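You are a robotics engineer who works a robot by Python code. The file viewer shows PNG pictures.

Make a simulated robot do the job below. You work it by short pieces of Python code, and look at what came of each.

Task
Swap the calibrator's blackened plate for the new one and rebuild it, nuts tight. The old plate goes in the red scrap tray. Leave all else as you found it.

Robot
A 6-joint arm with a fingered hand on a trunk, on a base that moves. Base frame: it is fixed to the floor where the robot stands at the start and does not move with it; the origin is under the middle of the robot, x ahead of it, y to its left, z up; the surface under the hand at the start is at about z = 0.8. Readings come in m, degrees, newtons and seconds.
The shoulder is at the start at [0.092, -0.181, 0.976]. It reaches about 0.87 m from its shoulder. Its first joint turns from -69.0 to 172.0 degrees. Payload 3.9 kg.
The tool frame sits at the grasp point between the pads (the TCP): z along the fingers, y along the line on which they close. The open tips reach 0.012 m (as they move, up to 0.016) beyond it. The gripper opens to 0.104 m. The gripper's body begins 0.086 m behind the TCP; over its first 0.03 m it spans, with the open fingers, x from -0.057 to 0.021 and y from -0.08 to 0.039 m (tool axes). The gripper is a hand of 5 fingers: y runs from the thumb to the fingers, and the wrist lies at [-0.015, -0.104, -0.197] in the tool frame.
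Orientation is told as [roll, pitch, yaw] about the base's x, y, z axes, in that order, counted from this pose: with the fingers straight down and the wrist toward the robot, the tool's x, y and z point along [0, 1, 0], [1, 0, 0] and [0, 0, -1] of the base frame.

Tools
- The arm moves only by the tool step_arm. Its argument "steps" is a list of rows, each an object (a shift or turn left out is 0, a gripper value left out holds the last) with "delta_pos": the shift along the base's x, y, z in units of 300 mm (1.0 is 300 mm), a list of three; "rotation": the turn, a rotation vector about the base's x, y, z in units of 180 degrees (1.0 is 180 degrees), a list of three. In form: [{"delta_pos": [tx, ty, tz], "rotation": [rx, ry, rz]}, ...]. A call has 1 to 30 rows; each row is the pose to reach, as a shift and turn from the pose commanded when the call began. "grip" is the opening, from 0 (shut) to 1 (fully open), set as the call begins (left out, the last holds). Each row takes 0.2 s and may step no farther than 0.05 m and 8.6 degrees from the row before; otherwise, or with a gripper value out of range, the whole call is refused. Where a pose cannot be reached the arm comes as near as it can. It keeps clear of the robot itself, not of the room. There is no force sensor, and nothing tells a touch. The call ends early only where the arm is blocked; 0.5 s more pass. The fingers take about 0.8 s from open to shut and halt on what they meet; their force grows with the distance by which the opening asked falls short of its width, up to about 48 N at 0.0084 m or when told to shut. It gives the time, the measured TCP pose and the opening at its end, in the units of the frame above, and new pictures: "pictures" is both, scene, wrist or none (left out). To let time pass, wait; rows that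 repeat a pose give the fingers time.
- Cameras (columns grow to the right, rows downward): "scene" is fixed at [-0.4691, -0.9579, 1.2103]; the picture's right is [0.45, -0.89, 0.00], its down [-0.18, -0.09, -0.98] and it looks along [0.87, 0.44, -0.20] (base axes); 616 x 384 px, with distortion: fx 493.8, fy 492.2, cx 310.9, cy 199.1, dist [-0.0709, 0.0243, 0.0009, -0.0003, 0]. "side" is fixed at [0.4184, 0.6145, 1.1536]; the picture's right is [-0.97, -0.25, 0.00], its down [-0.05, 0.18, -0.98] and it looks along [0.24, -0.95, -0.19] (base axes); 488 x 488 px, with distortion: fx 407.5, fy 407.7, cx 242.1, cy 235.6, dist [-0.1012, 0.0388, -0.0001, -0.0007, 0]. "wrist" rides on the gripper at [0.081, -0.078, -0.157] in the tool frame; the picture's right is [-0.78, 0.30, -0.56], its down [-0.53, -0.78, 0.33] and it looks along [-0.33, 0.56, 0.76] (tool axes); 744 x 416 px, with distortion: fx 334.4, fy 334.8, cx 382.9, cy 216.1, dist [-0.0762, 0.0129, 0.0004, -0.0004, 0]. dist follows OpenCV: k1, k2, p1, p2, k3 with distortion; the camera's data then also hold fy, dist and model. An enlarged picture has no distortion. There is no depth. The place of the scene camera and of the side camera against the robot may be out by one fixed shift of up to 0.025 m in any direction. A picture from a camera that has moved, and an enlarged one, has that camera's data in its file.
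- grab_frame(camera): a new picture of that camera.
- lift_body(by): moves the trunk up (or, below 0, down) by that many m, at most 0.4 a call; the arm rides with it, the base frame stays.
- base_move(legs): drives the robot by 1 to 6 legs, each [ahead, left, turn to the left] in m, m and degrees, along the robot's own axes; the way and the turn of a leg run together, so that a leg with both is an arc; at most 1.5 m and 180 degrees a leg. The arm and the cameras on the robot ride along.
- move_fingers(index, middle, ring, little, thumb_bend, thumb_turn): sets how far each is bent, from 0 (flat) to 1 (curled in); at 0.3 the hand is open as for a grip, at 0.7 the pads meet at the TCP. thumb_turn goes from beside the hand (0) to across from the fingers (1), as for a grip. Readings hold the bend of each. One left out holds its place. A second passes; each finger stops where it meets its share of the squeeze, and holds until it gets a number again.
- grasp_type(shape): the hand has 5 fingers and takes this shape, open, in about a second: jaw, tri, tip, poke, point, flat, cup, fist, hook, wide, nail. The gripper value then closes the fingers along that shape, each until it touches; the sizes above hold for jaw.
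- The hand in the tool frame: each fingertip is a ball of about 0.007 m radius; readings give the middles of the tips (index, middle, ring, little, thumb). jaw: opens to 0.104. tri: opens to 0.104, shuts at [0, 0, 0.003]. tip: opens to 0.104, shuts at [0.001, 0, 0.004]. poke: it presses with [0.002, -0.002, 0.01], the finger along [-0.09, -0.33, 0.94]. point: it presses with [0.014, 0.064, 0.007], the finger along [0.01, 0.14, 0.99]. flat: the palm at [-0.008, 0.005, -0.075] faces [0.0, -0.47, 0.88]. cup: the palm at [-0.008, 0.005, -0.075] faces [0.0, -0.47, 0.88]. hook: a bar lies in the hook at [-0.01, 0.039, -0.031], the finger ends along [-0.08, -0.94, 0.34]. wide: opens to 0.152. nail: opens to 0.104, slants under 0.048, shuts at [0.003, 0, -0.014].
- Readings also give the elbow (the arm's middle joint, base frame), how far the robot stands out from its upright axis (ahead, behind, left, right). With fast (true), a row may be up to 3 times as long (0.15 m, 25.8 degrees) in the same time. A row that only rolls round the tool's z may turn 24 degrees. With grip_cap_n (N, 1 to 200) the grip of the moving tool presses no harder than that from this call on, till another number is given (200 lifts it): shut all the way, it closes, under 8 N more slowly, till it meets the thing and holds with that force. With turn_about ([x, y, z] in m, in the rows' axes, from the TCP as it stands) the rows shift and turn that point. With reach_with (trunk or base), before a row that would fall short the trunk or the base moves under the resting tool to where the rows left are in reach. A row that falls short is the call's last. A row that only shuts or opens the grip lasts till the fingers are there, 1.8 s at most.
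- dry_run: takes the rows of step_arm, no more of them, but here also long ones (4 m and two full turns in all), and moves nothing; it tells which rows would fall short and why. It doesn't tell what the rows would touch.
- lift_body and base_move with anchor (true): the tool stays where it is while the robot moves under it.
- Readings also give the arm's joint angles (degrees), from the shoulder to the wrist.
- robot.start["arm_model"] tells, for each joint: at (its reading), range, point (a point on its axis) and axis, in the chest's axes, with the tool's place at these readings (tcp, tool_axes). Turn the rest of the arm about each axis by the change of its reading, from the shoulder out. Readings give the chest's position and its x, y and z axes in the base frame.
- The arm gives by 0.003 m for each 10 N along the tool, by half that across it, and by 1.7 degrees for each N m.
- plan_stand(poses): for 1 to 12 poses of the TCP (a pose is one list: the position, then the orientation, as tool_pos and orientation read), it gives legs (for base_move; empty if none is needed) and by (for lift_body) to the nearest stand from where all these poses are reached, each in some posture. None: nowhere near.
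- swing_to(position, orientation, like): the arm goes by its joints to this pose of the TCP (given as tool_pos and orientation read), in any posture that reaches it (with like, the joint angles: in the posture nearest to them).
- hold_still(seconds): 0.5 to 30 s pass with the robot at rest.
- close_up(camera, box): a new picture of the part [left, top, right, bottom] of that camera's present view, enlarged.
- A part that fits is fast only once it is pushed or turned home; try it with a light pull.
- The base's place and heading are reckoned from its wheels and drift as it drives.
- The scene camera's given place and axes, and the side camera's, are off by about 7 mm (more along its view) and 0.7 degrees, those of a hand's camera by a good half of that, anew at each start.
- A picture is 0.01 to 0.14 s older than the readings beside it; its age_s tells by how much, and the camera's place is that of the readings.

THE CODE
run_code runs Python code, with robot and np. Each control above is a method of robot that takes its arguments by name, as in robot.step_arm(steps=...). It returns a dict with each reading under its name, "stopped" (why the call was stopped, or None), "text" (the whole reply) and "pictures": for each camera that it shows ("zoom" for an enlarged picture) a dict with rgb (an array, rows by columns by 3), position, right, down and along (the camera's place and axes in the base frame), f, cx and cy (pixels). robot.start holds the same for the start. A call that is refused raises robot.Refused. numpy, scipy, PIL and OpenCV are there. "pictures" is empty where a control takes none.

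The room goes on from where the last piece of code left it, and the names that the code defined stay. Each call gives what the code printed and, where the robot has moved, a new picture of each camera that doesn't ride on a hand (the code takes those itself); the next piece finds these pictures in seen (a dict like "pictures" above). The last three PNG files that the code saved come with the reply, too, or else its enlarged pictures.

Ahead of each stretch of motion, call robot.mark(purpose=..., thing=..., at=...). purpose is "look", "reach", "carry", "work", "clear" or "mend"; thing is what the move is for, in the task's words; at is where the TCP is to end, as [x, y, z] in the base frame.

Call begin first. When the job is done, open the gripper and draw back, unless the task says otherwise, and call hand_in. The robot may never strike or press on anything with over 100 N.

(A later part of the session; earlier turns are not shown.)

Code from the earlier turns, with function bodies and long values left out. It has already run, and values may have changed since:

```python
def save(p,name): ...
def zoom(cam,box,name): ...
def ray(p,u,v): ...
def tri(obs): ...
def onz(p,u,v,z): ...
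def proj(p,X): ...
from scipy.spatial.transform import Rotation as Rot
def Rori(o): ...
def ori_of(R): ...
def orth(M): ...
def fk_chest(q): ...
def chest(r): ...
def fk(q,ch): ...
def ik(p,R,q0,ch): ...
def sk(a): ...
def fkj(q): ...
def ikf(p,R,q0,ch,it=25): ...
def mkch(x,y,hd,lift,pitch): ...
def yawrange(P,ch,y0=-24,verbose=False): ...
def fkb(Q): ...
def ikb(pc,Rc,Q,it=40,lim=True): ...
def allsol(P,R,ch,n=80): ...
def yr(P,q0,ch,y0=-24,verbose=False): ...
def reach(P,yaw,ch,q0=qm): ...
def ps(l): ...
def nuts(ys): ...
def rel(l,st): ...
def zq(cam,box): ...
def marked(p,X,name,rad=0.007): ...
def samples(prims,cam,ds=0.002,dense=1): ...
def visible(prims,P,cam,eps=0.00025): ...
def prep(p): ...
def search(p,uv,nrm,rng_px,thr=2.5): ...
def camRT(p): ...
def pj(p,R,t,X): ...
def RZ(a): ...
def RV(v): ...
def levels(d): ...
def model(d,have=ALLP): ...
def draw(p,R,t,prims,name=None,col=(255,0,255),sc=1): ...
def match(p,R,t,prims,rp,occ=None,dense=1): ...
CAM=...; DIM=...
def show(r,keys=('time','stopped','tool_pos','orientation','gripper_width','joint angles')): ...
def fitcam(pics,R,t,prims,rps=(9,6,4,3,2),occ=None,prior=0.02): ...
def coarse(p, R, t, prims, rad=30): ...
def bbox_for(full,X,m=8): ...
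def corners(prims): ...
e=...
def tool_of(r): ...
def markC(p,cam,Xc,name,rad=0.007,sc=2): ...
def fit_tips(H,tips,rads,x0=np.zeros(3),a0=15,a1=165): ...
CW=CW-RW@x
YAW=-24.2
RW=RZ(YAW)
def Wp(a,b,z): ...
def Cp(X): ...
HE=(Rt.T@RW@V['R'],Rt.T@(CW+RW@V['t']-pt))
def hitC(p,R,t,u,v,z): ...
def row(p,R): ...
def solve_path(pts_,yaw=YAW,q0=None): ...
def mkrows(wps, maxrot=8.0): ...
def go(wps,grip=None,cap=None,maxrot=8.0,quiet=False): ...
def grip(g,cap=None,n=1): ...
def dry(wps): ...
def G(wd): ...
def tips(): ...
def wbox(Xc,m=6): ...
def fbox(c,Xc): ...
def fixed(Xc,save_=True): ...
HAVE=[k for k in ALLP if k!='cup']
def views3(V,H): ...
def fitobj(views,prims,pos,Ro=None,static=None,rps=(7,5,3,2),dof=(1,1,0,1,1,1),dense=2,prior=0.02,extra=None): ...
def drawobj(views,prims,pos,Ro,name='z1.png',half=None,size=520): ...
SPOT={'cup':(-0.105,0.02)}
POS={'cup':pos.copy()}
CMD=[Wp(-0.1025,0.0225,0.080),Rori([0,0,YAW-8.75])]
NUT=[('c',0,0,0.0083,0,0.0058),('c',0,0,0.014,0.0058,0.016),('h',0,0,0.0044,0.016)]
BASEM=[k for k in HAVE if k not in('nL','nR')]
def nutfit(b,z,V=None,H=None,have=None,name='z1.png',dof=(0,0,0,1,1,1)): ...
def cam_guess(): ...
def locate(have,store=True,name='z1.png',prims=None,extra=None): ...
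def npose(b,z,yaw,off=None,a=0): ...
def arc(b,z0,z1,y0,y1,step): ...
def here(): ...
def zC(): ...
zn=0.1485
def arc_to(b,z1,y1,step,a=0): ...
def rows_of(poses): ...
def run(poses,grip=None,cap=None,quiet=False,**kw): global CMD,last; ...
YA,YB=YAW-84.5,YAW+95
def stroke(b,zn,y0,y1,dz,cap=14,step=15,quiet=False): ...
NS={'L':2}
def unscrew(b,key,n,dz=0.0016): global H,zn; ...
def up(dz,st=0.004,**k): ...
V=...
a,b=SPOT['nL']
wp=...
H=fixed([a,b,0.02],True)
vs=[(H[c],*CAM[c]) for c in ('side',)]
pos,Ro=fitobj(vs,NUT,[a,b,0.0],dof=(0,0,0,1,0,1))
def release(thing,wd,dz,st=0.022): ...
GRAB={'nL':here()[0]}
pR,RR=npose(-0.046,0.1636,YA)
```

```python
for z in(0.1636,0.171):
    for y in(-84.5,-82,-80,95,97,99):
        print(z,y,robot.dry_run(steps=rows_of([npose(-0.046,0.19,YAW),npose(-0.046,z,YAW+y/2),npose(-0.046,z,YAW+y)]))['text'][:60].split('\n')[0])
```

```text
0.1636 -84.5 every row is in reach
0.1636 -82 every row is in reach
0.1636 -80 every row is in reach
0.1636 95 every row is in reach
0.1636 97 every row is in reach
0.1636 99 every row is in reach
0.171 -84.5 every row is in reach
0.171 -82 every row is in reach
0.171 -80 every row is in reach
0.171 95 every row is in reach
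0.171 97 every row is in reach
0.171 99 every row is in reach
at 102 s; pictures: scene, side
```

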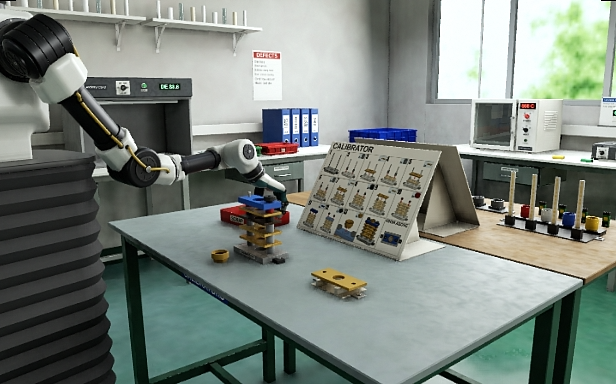

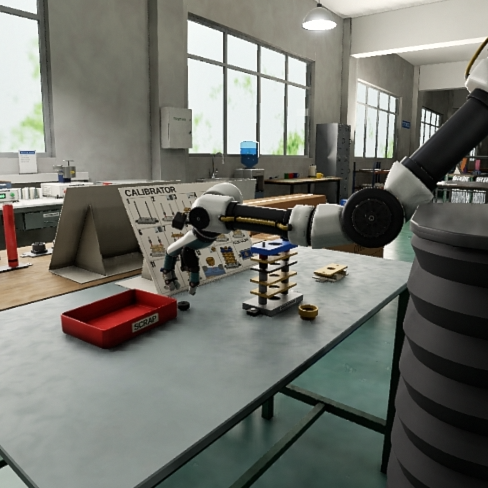

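```python
YA,YB=YAW-82,YAW+97.5
pR,RR=npose(-0.046,0.1636,YA)
robot.mark(purpose='reach',thing='right nut',at=pR.tolist())
go([(Wp(0.12,0.13,0.15),YAW-10,0.035),(Wp(0.06,0.04,0.192),YAW-40,0.03),(pR+[0,0,0.022],YAW-66,0.025),(pR,YA,0.008)])
HAVE=[k for k in HAVE if k!='nL']
V=locate(HAVE,name='z2.png')
e=V['seen'][1]-CMD[0]
assert np.linalg.norm(e)<0.002
robot.mark(purpose='work',thing='right nut',at=npose(-0.046,0.169,YB)[0].tolist())
run(here()+arc_to(-0.046,0.1636,YA+12,6.1)+[npose(-0.046,0.1636+0.0008*k/12,YA+12+(YB-YA-12)*k/12) for k in range(1,13)],grip=0,cap=30)
H=fixed([0,-0.046,0.16],False);pos,_=nutfit(-0.046,0.1486,None,H);zn=pos[2];NS['R']=1
```

```text
t 105.2 | C [ -0.8 -45.9 163.2] yaw -82.1 err mm [ 0.2 -0.2 -0.4] deg [ 0.1   0.01 -0.1 ] width 0.04
  seen tool in C [ -1.4 -45.9 163.5] vs cmd [-0.4 -0.3 -0.1] [ 0.11 -0.12  0.14] (502, 0.62, 0.61)
t 109.4 | C [  2.3 -47.3 164. ] yaw 97.7 err mm [ 1.3 -0.9 -0.4] deg [0.27 0.24 0.2 ] width 0.0147
  obj at [ -0.06 -46.11 148.6 ] rot [0. 0. 0.] n 392 med 0.37 in 0.74
at 109 s; pictures: scene, side, z2.png, z1.png
```

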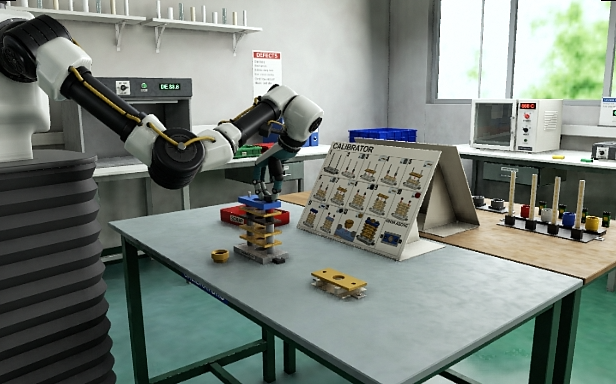

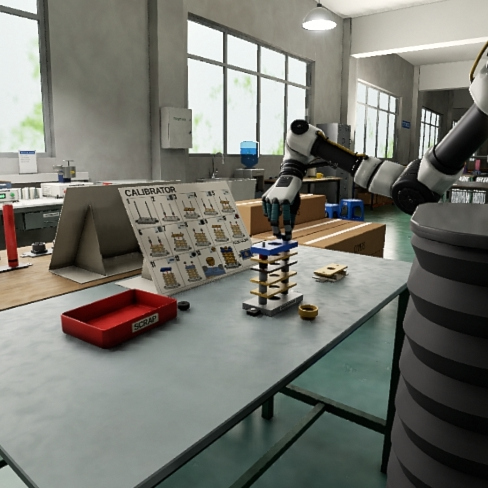

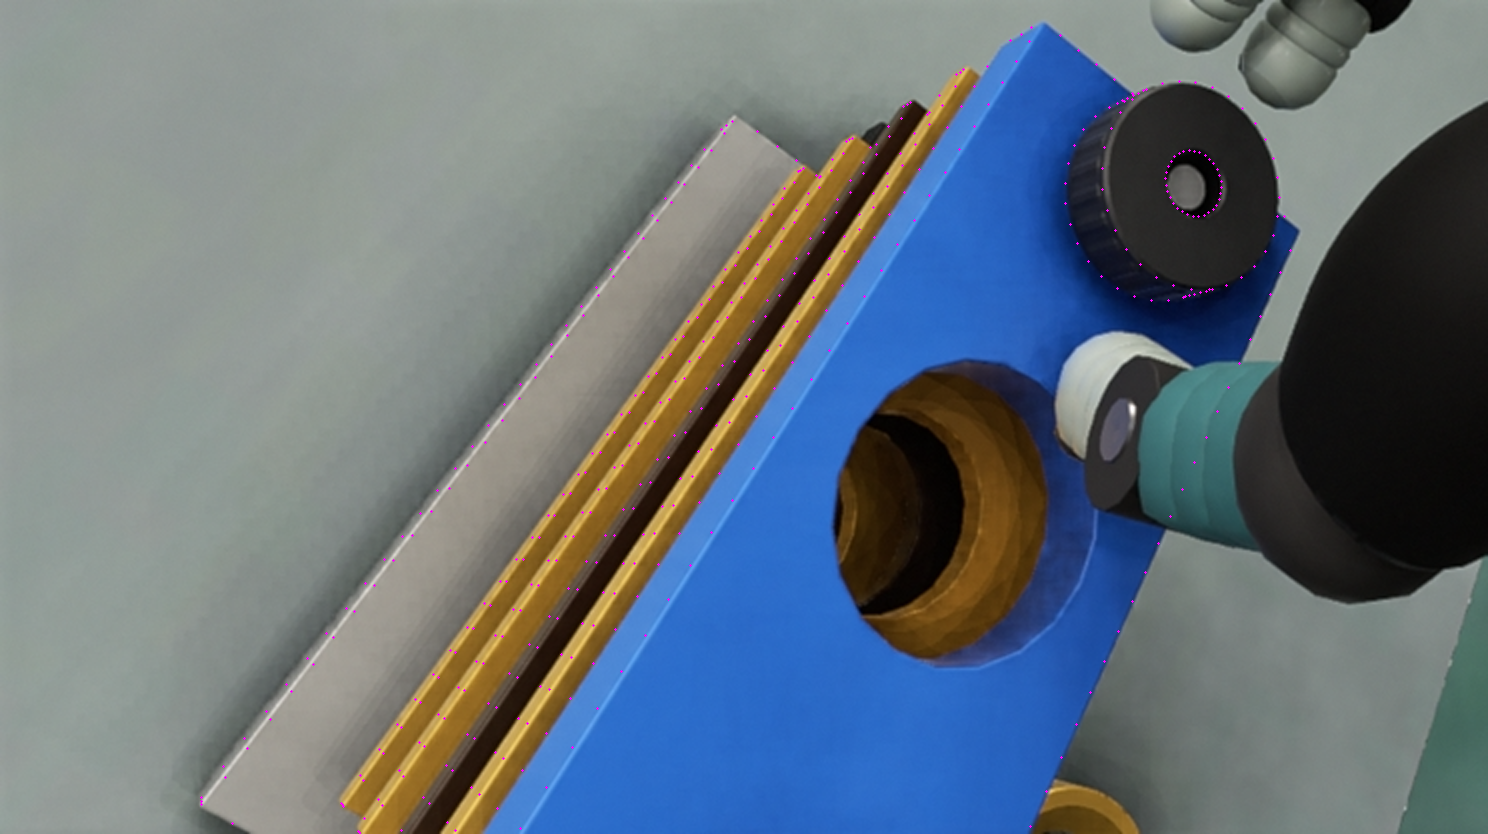

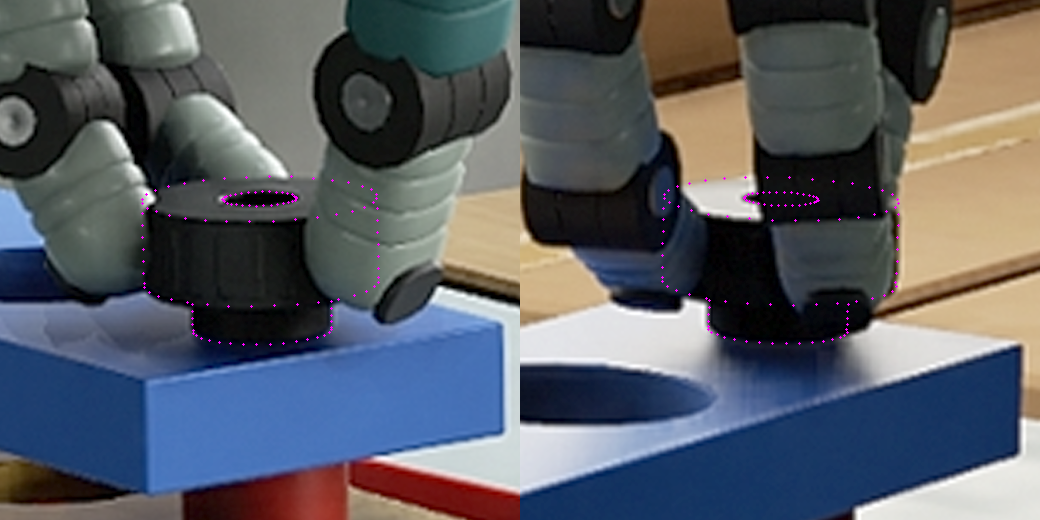

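```python
unscrew(-0.046,'R',6,dz=0.0008)
if NS['R']==7: unscrew(-0.046,'R',2,dz=0.0018)
```

```text
t 116.7 | C [  0.8 -46.6 164.8] yaw 97.4 err mm [-0.2 -0.2 -0.2] deg [ 0.28  0.14 -0.1 ] width 0.0204
  obj at [ -0.06 -46.07 149.21] rot [0. 0. 0.] n 389 med 0.46 in 0.69
  half turns 2 rise 0.61
t 124.5 | C [  1.4 -47.7 165.7] yaw 97.6 err mm [ 0.4 -1.4  0.1] deg [0.17 0.22 0.1 ] width 0.0216
  obj at [ -0.08 -46.03 149.87] rot [0. 0. 0.] n 394 med 0.44 in 0.67
  half turns 3 rise 0.66
t 131.8 | C [  1.2 -45.9 167.4] yaw 97.9 err mm [0.1 0.5 1.1] deg [0.09 0.11 0.4 ] width 0.0216
  obj at [ -0.09 -46.05 150.52] rot [0. 0. 0.] n 398 med 0.52 in 0.63
  half turns 4 rise 0.64
t 138.8 | C [  0.6 -46.1 166.7] yaw 97.7 err mm [-0.5  0.2 -0.2] deg [ 0.22 -0.17  0.2 ] width 0.0193
  obj at [ -0.07 -46.07 151.16] rot [0. 0. 0.] n 401 med 0.47 in 0.69
  half turns 5 rise 0.64
t 146.0 | C [  0.6 -46.1 167.9] yaw 97.7 err mm [-0.5  0.2  0.3] deg [ 0.21 -0.07  0.2 ] width 0.0206
  obj at [ -0.08 -46.08 151.73] rot [0. 0. 0.] n 395 med 0.47 in 0.66
  half turns 6 rise 0.58
t 154.1 | C [  1.8 -45.5 166.6] yaw 98.0 err mm [ 0.8  0.9 -1.5] deg [0.5  0.07 0.5 ] width 0.0178
  obj at [ -0.08 -46.11 152.38] rot [0. 0. 0.] n 397 med 0.54 in 0.62
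  half turns 7 rise 0.64
t 161.4 | C [  1.6 -46.7 168.7] yaw 97.7 err mm [ 0.6 -0.3 -1.1] deg [ 0.41 -0.05  0.2 ] width 0.0192
  obj at [  0.01 -46.12 152.97] rot [0. 0. 0.] n 403 med 0.53 in 0.64
  half turns 8 rise 0.59
t 168.5 | C [  1.2 -46.2 170. ] yaw 97.7 err mm [ 0.1  0.2 -0.4] deg [ 0.21 -0.07  0.2 ] width 0.0195
  obj at [  0.02 -45.77 154.21] rot [0. 0. 0.] n 398 med 0.52 in 0.64
  half turns 9 rise 1.24
differs
at 169 s; pictures: scene, side, z1.png
```

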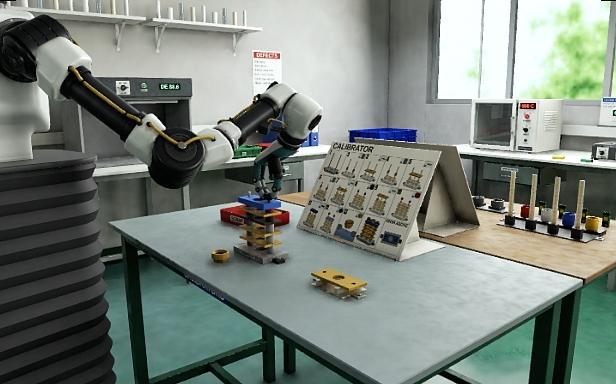

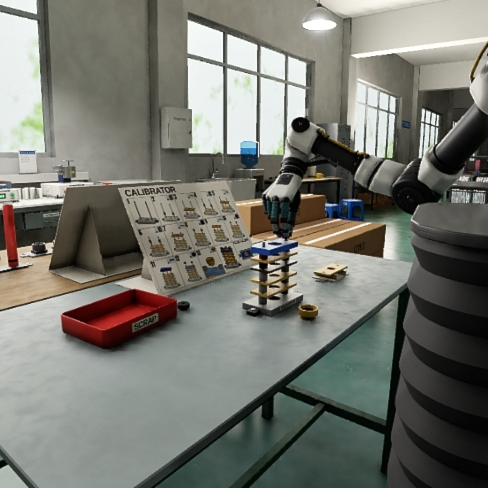

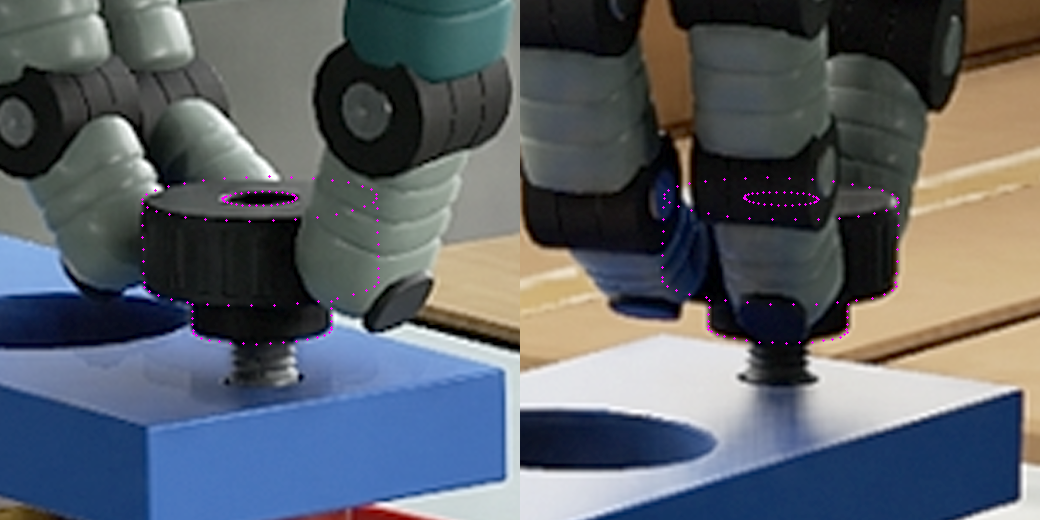

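```python
a,b=SPOT['nR']
robot.mark(purpose='carry',thing='right nut',at=Wp(a,b,0.0156).tolist())
go([(CMD[0]+[0,0,0.004],YAW+94,0.002),(CMD[0]+[0,0,0.016],YAW+85,0.005)])
H=fixed([0,-0.046,0.165],True)
HAVE=[k for k in HAVE if k!='nR']
pos,Ro=nutfit(-0.046,zn+0.016,None,H,dof=(1,1,0,1,1,1))
dzn=zC()-pos[2];print(dzn)
```

```text
t 170.0 | C [  1.2 -46.1 185.8] yaw 84.8 err mm [ 0.2  0.3 -0.6] deg [ 0.12  0.19 -0.2 ] width 0.0195
  obj at [ -0.01 -44.83 170.45] rot [-0.82  1.44 -0.  ] n 412 med 0.45 in 0.66
0.01592098806561848
at 170 s; pictures: scene, side, z2.png, z3.png, z1.png
```

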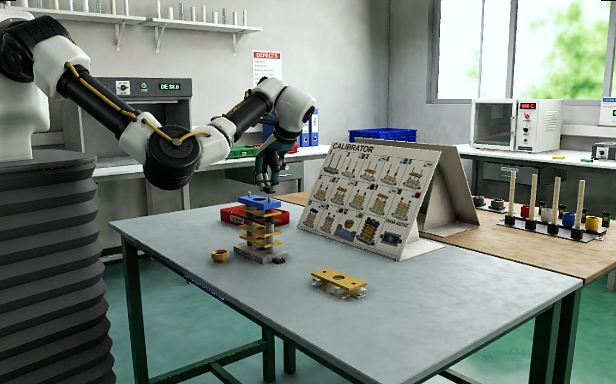

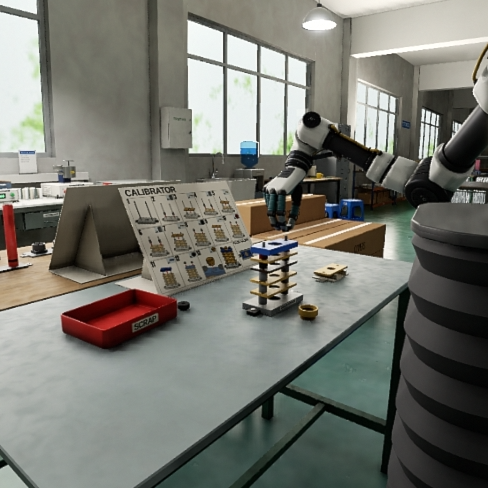

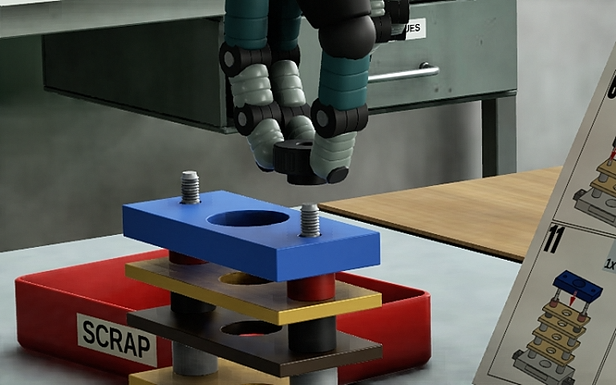

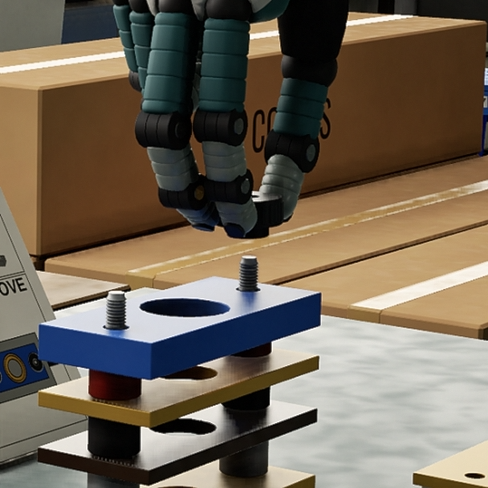

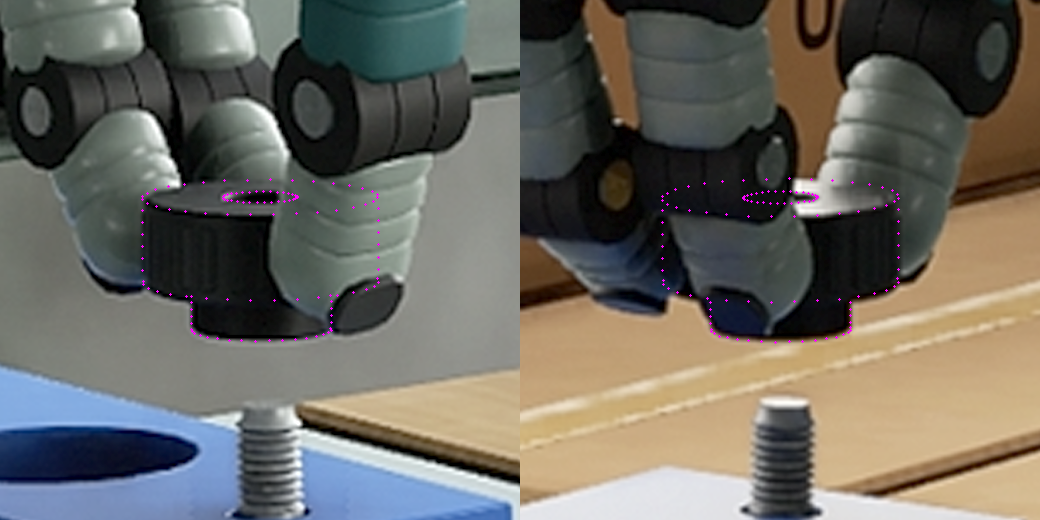

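```python
wp=[(Wp(0.06,0.02,0.192),YAW+45,0.02),(Wp(0.13,0.11,0.14),YAW+5,0.03),(Wp(a,b,0.04),YAW,0.03),(Wp(a,b,0.02),YAW,0.01),(Wp(a,b,0.0157),YAW,0.003)]
go(wp);GRAB['nR']=here()[0]
H=fixed([a,b,0.02],False);save(H['side'],'z2.png')
release('right nut',0.040,0.04)
robot.mark(purpose='reach',thing='blue top plate',at=Wp(0,0,0.1475).tolist())
go([(Wp(0.125,0.10,0.16),YAW,0.035),(Wp(0.07,0.04,0.192),YAW,0.03),(Wp(0,0,0.18),YAW,0.025),(Wp(0,0,0.1475),YAW,0.011)],grip=G(0.068));print(tips())
V=locate(HAVE);H=fixed([0,0,0.15],False);save(H['side'],'z3.png')
```

```text
t 174.1 | C [140.  118.3  16. ] yaw 0.1 err mm [-0.   0.3  0.3] deg [0.1 0.2 0.1] width 0.0193
t 176.8 | C [141.6 118.   56.6] yaw 0.3 err mm [1.6 0.  0.9] deg [-0.   0.3  0.3] width 0.0411
t 179.9 | C [ -0.8   1.2 147.3] yaw 0.3 err mm [-0.8  1.2 -0.2] deg [-0.   0.3  0.3] width 0.0701
[[7.8, 40.8, 4.9], [-8.8, 42.1, 4.2], [-25.1, -7.1, -55.8], [-36.0, -8.4, -62.2], [0.5, -43.2, 2.8]]
  seen tool in C [ -1.2   0.3 147.1] vs cmd [-1.2  0.3 -0.4] [0.07 0.31 0.41] (534, 0.23, 0.83)
at 180 s; pictures: scene, side, z2.png, z1.png, z3.png
```

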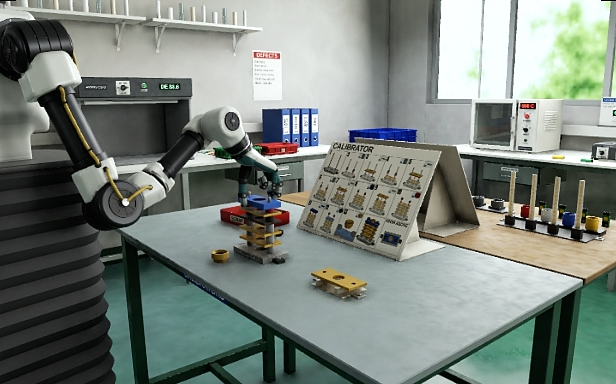

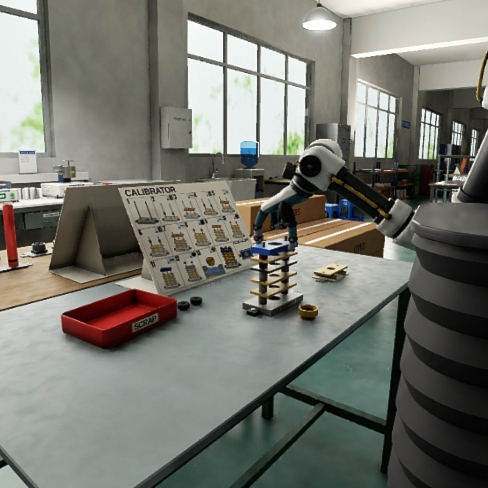

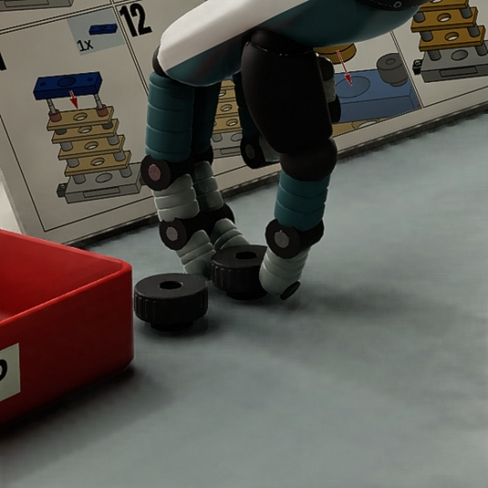

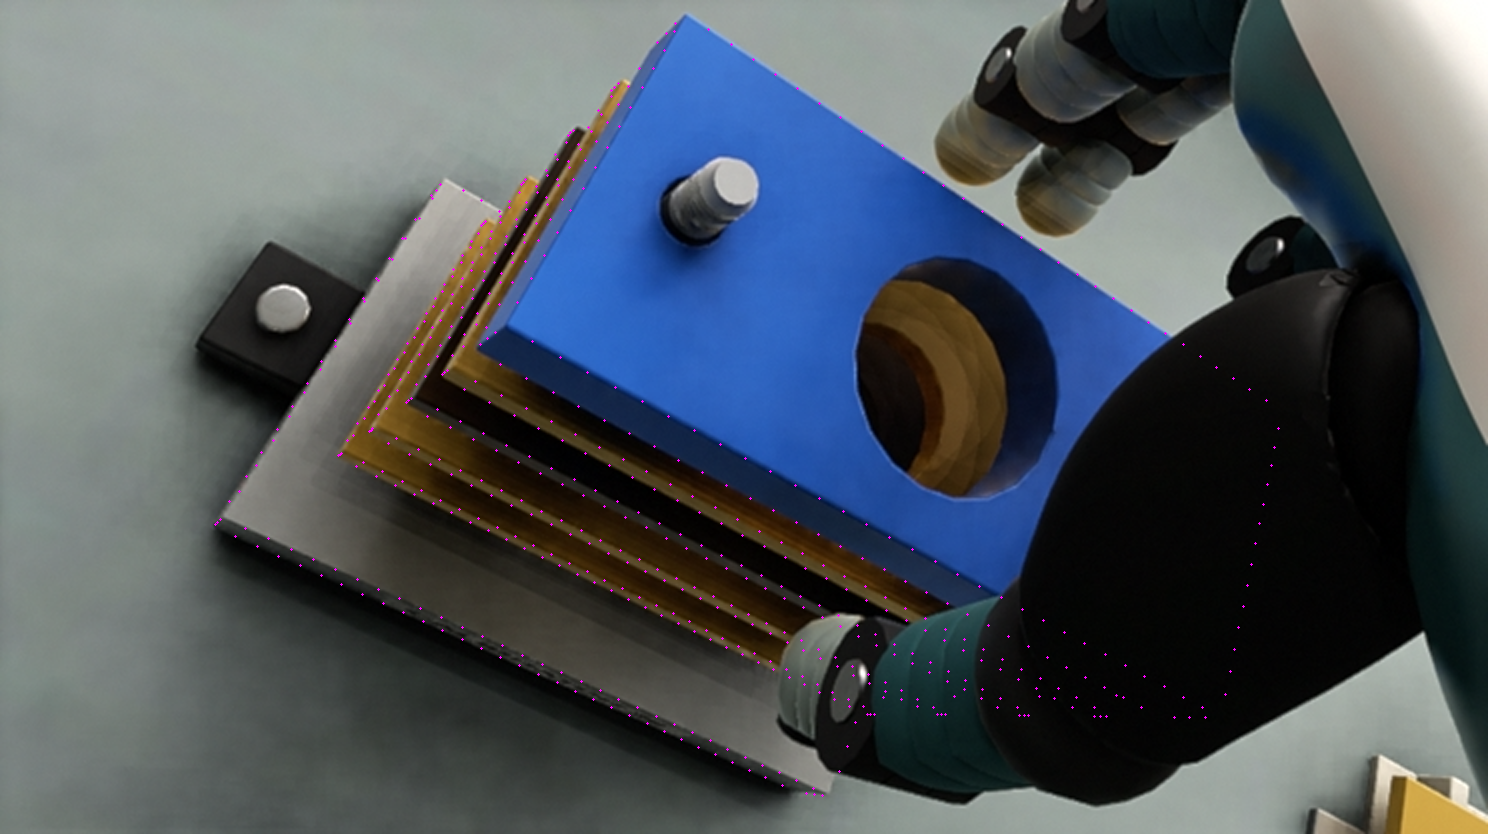

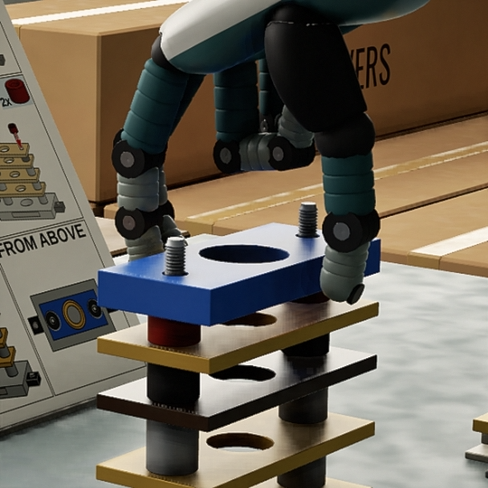

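```python
BLUE=[('b',0,0,0.0257,0.0599,0,0.014),('h',0,0,0.0176,0.014),('h',0,0.046,0.0047,0.014),('h',0,-0.046,0.0047,0.014)]
PLATE=[('b',0,0,0.0257,0.0599,0,0.006),('h',0,0,0.013,0.006),('h',0,0.046,0.0047,0.006),('h',0,-0.046,0.0047,0.006)]
def rods(z0): return [('c',0,s*0.046,0.0039,z0,0.160) for s in(1,-1)]+[('h',0,s*0.046,0.003,0.162) for s in(1,-1)]
grip(0,cap=20);print(tips())
H=fixed([0,0,0.15],False);HAVE=[k for k in HAVE if k!='blue']
vs=[(H[c],*CAM[c]) for c in H];pos,Ro=fitobj(vs,BLUE,[0,0,0.134],dof=(1,1,1,1,1,1),dense=1)
robot.mark(purpose='carry',thing='blue top plate',at=Wp(0.095,-0.255,0.0135).tolist())
go([(CMD[0]+[0,0,0.004],YAW,0.002),(CMD[0]+[0,0,0.038],YAW,0.007)]);print(tips())
H=fixed([0,0,0.165],False)
def held(prims,guess,have,H,dof=(1,1,1,1,1,1),dense=1,Ro=None,useW=True,half=0.62):
    P=corners(prims)+guess
    st=model(DIM,have)
    vs=[(H[c],*CAM[c]) for c in H];pos,Ro=fitobj(vs,prims,guess,Ro,static=st,dof=dof,dense=dense,rps=(9,6,4,3,2))
    V=None
    if useW:
        R,t=cam_guess();p=zq('wrist',wbox(np.vstack([P,corners(st)])))
        occ=[(q[0],q[1]+pos[0],q[2]+pos[1])+tuple(q[3:-2])+(q[-2]+pos[2],q[-1]+pos[2]) for q in prims if q[0]!='h']
        R,b_=coarse(p,R,t,st,14);R,t,q=fitcam([p],R,t,st,rps=(8,6,4,3,2),occ=occ)
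        Rt=RW@R@HE[0].T;pt=CW+RW@t-Rt@HE[1];V=dict(R=R,t=t,pics=[p],seen=(Rt,pt))
        print('  seen tool in C',(Cp(pt)*1e3).round(1),'vs cmd',((pt-CMD[0])@RW*1e3).round(1),np.degrees(RW.T@Rot.from_matrix(Rt@CMD[1].T).as_rotvec()).round(2),q)
        vs=[(p,R,t)]+vs
    drawobj(vs,prims,pos,Ro,half=half)
    return pos,Ro,V
pos,Ro,V=held(BLUE,[0,0,0.172],HAVE,H)
```

```text
t 181.5 | C [ -0.5   1.3 147. ] yaw 0.1 err mm [-0.5  1.3 -0.5] deg [0.1 0.4 0.1] width 0.0499
[[9.0, 32.3, 3.6], [-9.1, 32.0, 3.5], [-25.1, -7.1, -55.8], [-35.8, -8.6, -63.4], [0.3, -30.9, 1.9]]
  obj at [ -0.44   0.31 134.29] rot [ 0.01 -0.04 -0.16] n 442 med 0.31 in 0.83
t 183.4 | C [ -0.5   0.1 184.6] yaw 0.3 err mm [-0.5  0.1 -0.9] deg [0.1 0.1 0.3] width 0.0446
[[7.5, 30.9, 3.9], [-9.5, 30.8, 3.7], [-24.7, -4.3, -64.9], [-36.2, -6.0, -70.0], [0.4, -29.7, 3.5]]
  obj at [  0.17  -1.01 172.36] rot [ 0.39 -0.1  -0.15] n 428 med 0.27 in 0.92
  seen tool in C [ -0.2  -0.6 185.6] vs cmd [-0.2 -0.6  0.1] [-0.06  0.2   0.4 ] (514, 0.25, 0.79)
at 183 s; pictures: scene, side, z1.png
```

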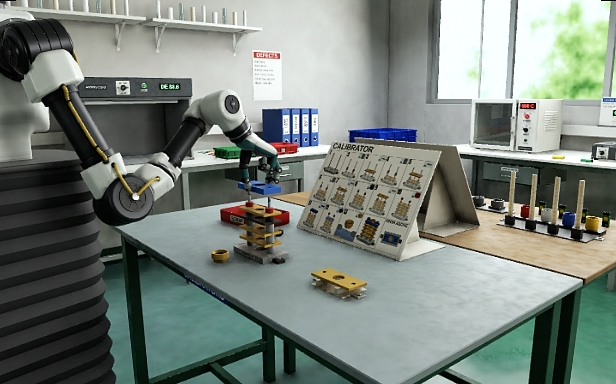

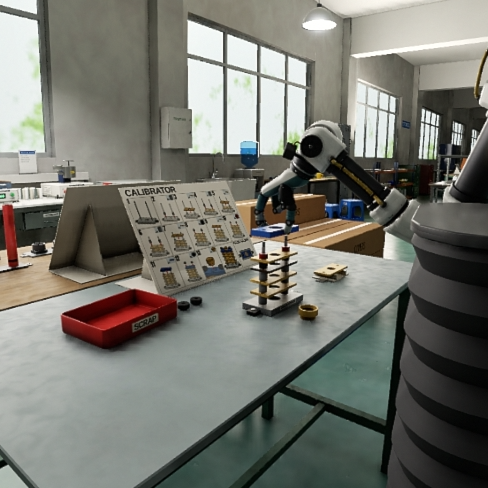

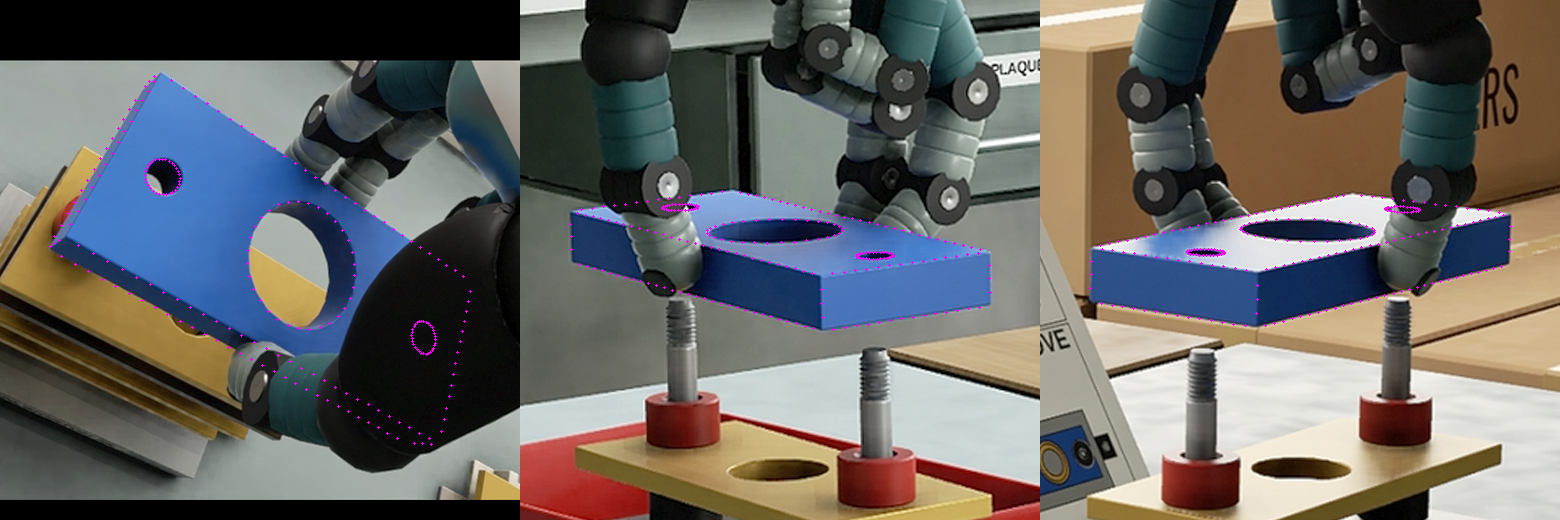

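```python
SPOT['blue']=(0.097,-0.255);a,b=SPOT['blue']
wp=[(Wp(0.07,-0.08,0.19),YAW,0.028),(Wp(0.095,-0.225,0.13),YAW,0.035),(Wp(a,b,0.04),YAW,0.03),(Wp(a,b,0.019),YAW,0.01),(Wp(a,b,0.0135),YAW,0.003)]
go(wp);GRAB['blue']=here()[0]
H=fixed([a,b,0.01],False)
vs=[(H[c],*CAM[c]) for c in H];pos,Ro=fitobj(vs,BLUE,[a,b,0.0003],dof=(1,1,1,1,1,1),dense=1,static=model(DIM,HAVE),rps=(9,6,4,3,2));drawobj(vs,BLUE,pos,Ro,half=0.62)
```

```text
t 187.5 | C [  98.6 -255.3   13.2] yaw -0.2 err mm [ 1.6 -0.3 -0.3] deg [ 0.   0.  -0.2] width 0.0442
  obj at [  97.42 -256.74   -0.17] rot [ 0.01 -0.09 -0.43] n 368 med 0.28 in 0.77
at 187 s; pictures: scene, side, z1.png
```

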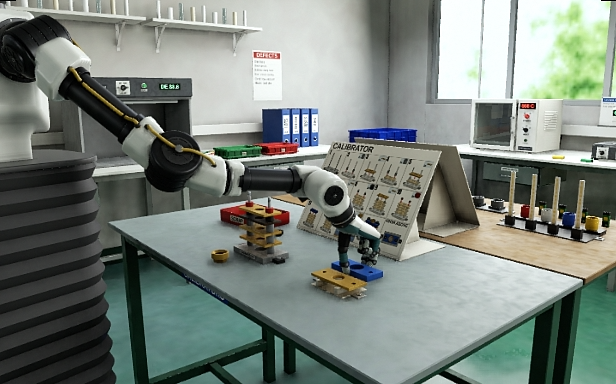

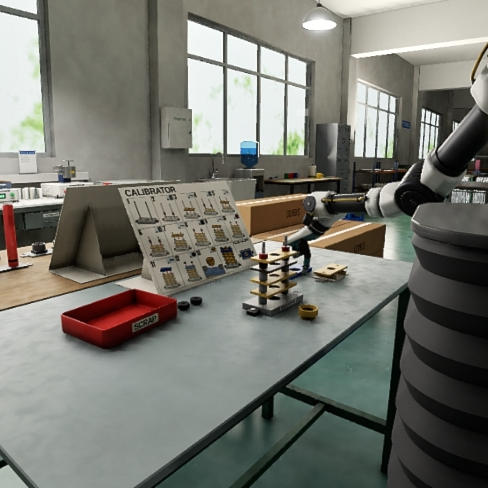

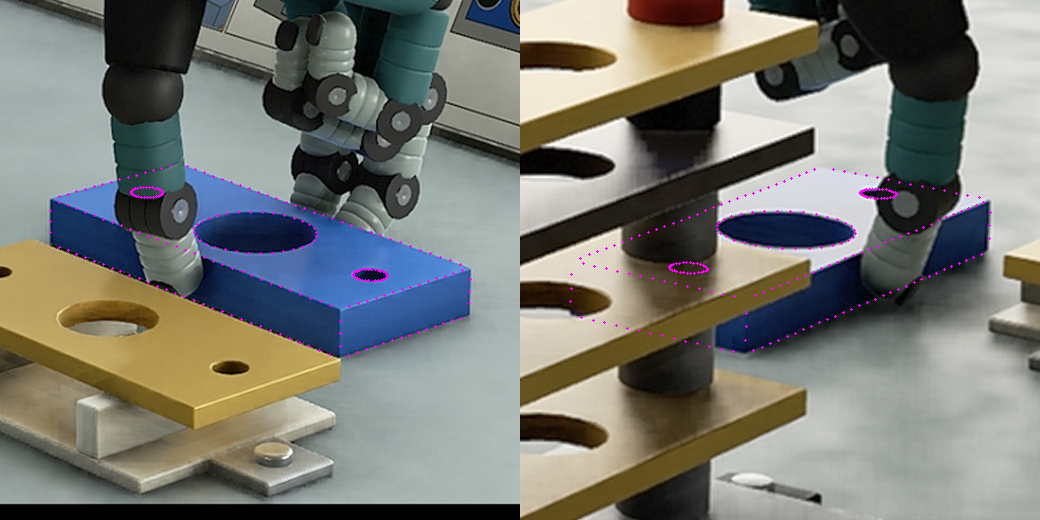

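```python
POS['blue']=(pos.copy(),Ro.copy())
release('blue top plate',0.066,0.04)
OFFS=np.array([0.0005,0.0012,0])
def spose(a,b,z,yaw=YAW): return npose(b,z,yaw,off=OFFS,a=a)[0]
pS=spose(0,-0.046,0.1347)
robot.mark(purpose='reach',thing='right red spacer',at=pS.tolist())
go([(Wp(0.085,-0.2,0.15),YAW,0.035),(Wp(0.045,-0.09,0.188),YAW,0.03),(pS+[0,0,0.046],YAW,0.022),(pS+[0,0,0.012],YAW,0.017),(pS,YAW,0.006)],grip=G(0.033));print(tips())
V=locate(HAVE);H=fixed([0,-0.046,0.14])
```

```text
t 189.4 | C [  96.3 -255.8   52.7] yaw -0.2 err mm [-0.7 -0.8 -0.8] deg [ 0.   0.  -0.2] width 0.0679
t 193.0 | C [ -1.3 -46.9 135.5] yaw -0.2 err mm [-0.1 -0.4  0.8] deg [ 0.1 -0.1 -0.2] width 0.0326
[[8.2, 24.4, 4.4], [-9.4, 23.1, 3.9], [-25.5, -7.2, -55.3], [-36.1, -8.7, -62.2], [-0.5, -24.1, 2.6]]
  seen tool in C [ -1.9 -46.7 135.3] vs cmd [-0.7 -0.2  0.6] [-0.14  0.02 -0.04] (546, 0.26, 0.8)
at 193 s; pictures: scene, side, z1.png, z2.png, z3.png
```

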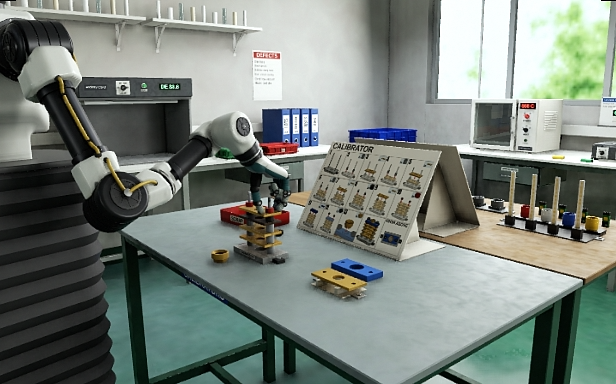

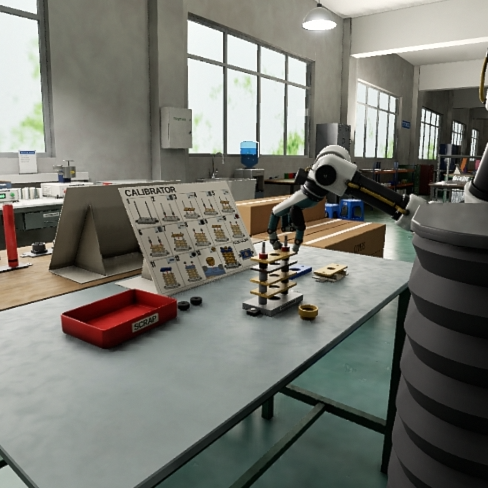

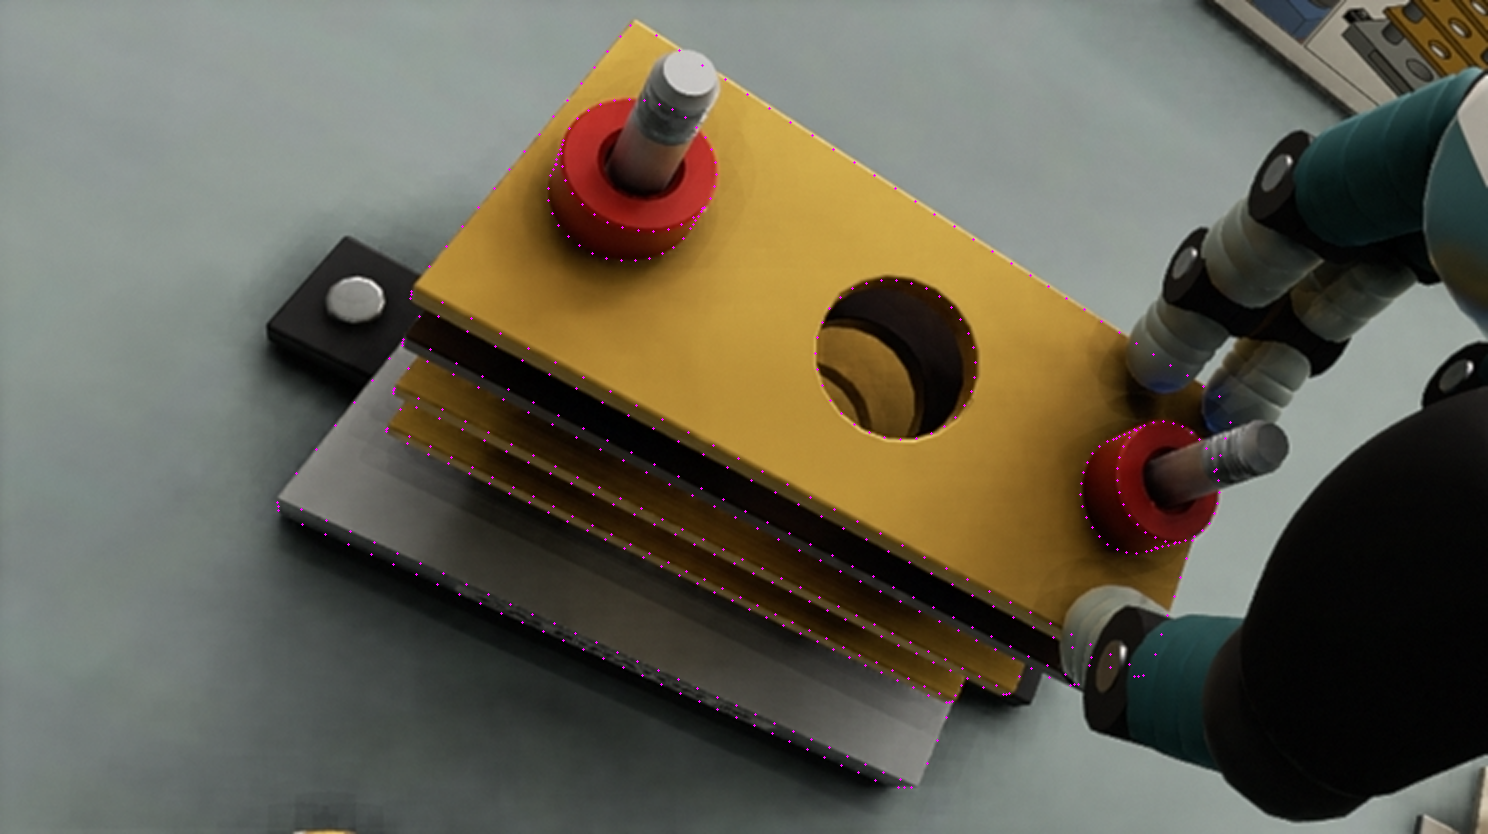

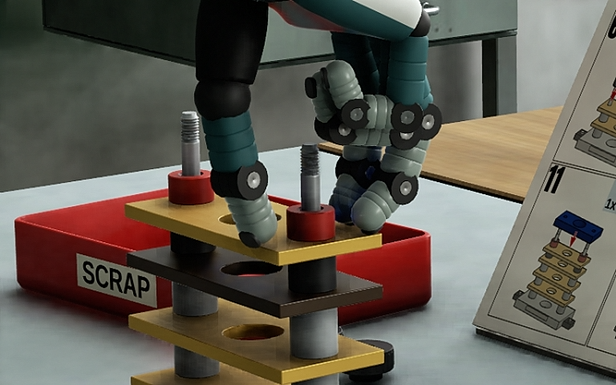

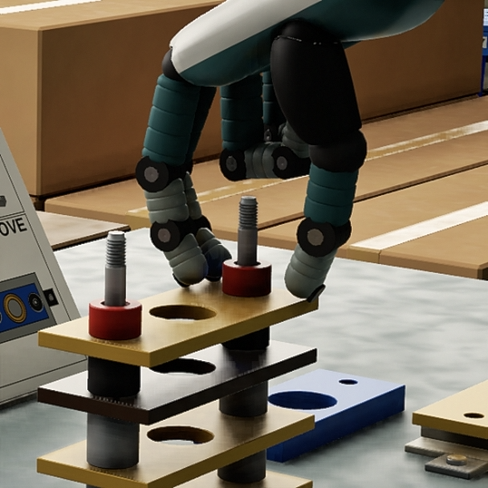

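```python
def SP(h): return [('c',0,0,0.0099,0,h),('h',0,0,0.0055,h)]
RED=SP(0.012);BLK=SP(0.016)
run([(CMD[0]+[0,0,-0.0012],CMD[1])]*4,grip=0,cap=7);print(tips())
SPOT.update(rR=(0.0,-0.193),rL=(0.0,-0.123))
robot.mark(purpose='carry',thing='right red spacer',at=spose(*SPOT['rR'],0.012).tolist())
H=fixed([0,-0.046,0.14])
go([(CMD[0]+[0,0,0.004],YAW,0.002),(CMD[0]+[0,0,0.049],YAW,0.009)]);print(tips())
HAVE=[k for k in HAVE if k!='rR']
H=fixed([0,-0.046,0.16],False)
pos,Ro,V=held(RED,[0,-0.046,0.171],HAVE,H,dof=(1,1,0,1,1,1),dense=2,half=1.3)
```

```text
t 194.2 | C [ -1.2 -47.4 135.3] yaw -0.2 err mm [-0.  -0.9  1.8] deg [ 0.1 -0.1 -0.2] width 0.0126
[[8.4, 13.9, 4.6], [-9.5, 12.6, 4.2], [-24.3, -6.5, -56.7], [-35.7, -8.5, -63.1], [0.3, -14.1, 2.7]]
t 197.0 | C [ -0.7 -46.9 182.8] yaw -0.2 err mm [ 0.5 -0.4  0.3] deg [ 0.1 -0.  -0.2] width 0.0123
[[9.4, 14.3, 5.2], [-8.6, 12.2, 2.3], [-25.8, -5.0, -64.1], [-37.3, -6.3, -69.3], [0.8, -14.1, 3.6]]
  obj at [ -1.21 -44.36 169.27] rot [-2.68  2.86  0.05] n 354 med 0.34 in 0.72
  seen tool in C [ -1.4 -46.3 182. ] vs cmd [-0.2  0.2 -0.5] [-0.13  0.06 -0.02] (492, 0.23, 0.85)
at 197 s; pictures: scene, side, z2.png, z3.png, z1.png
```

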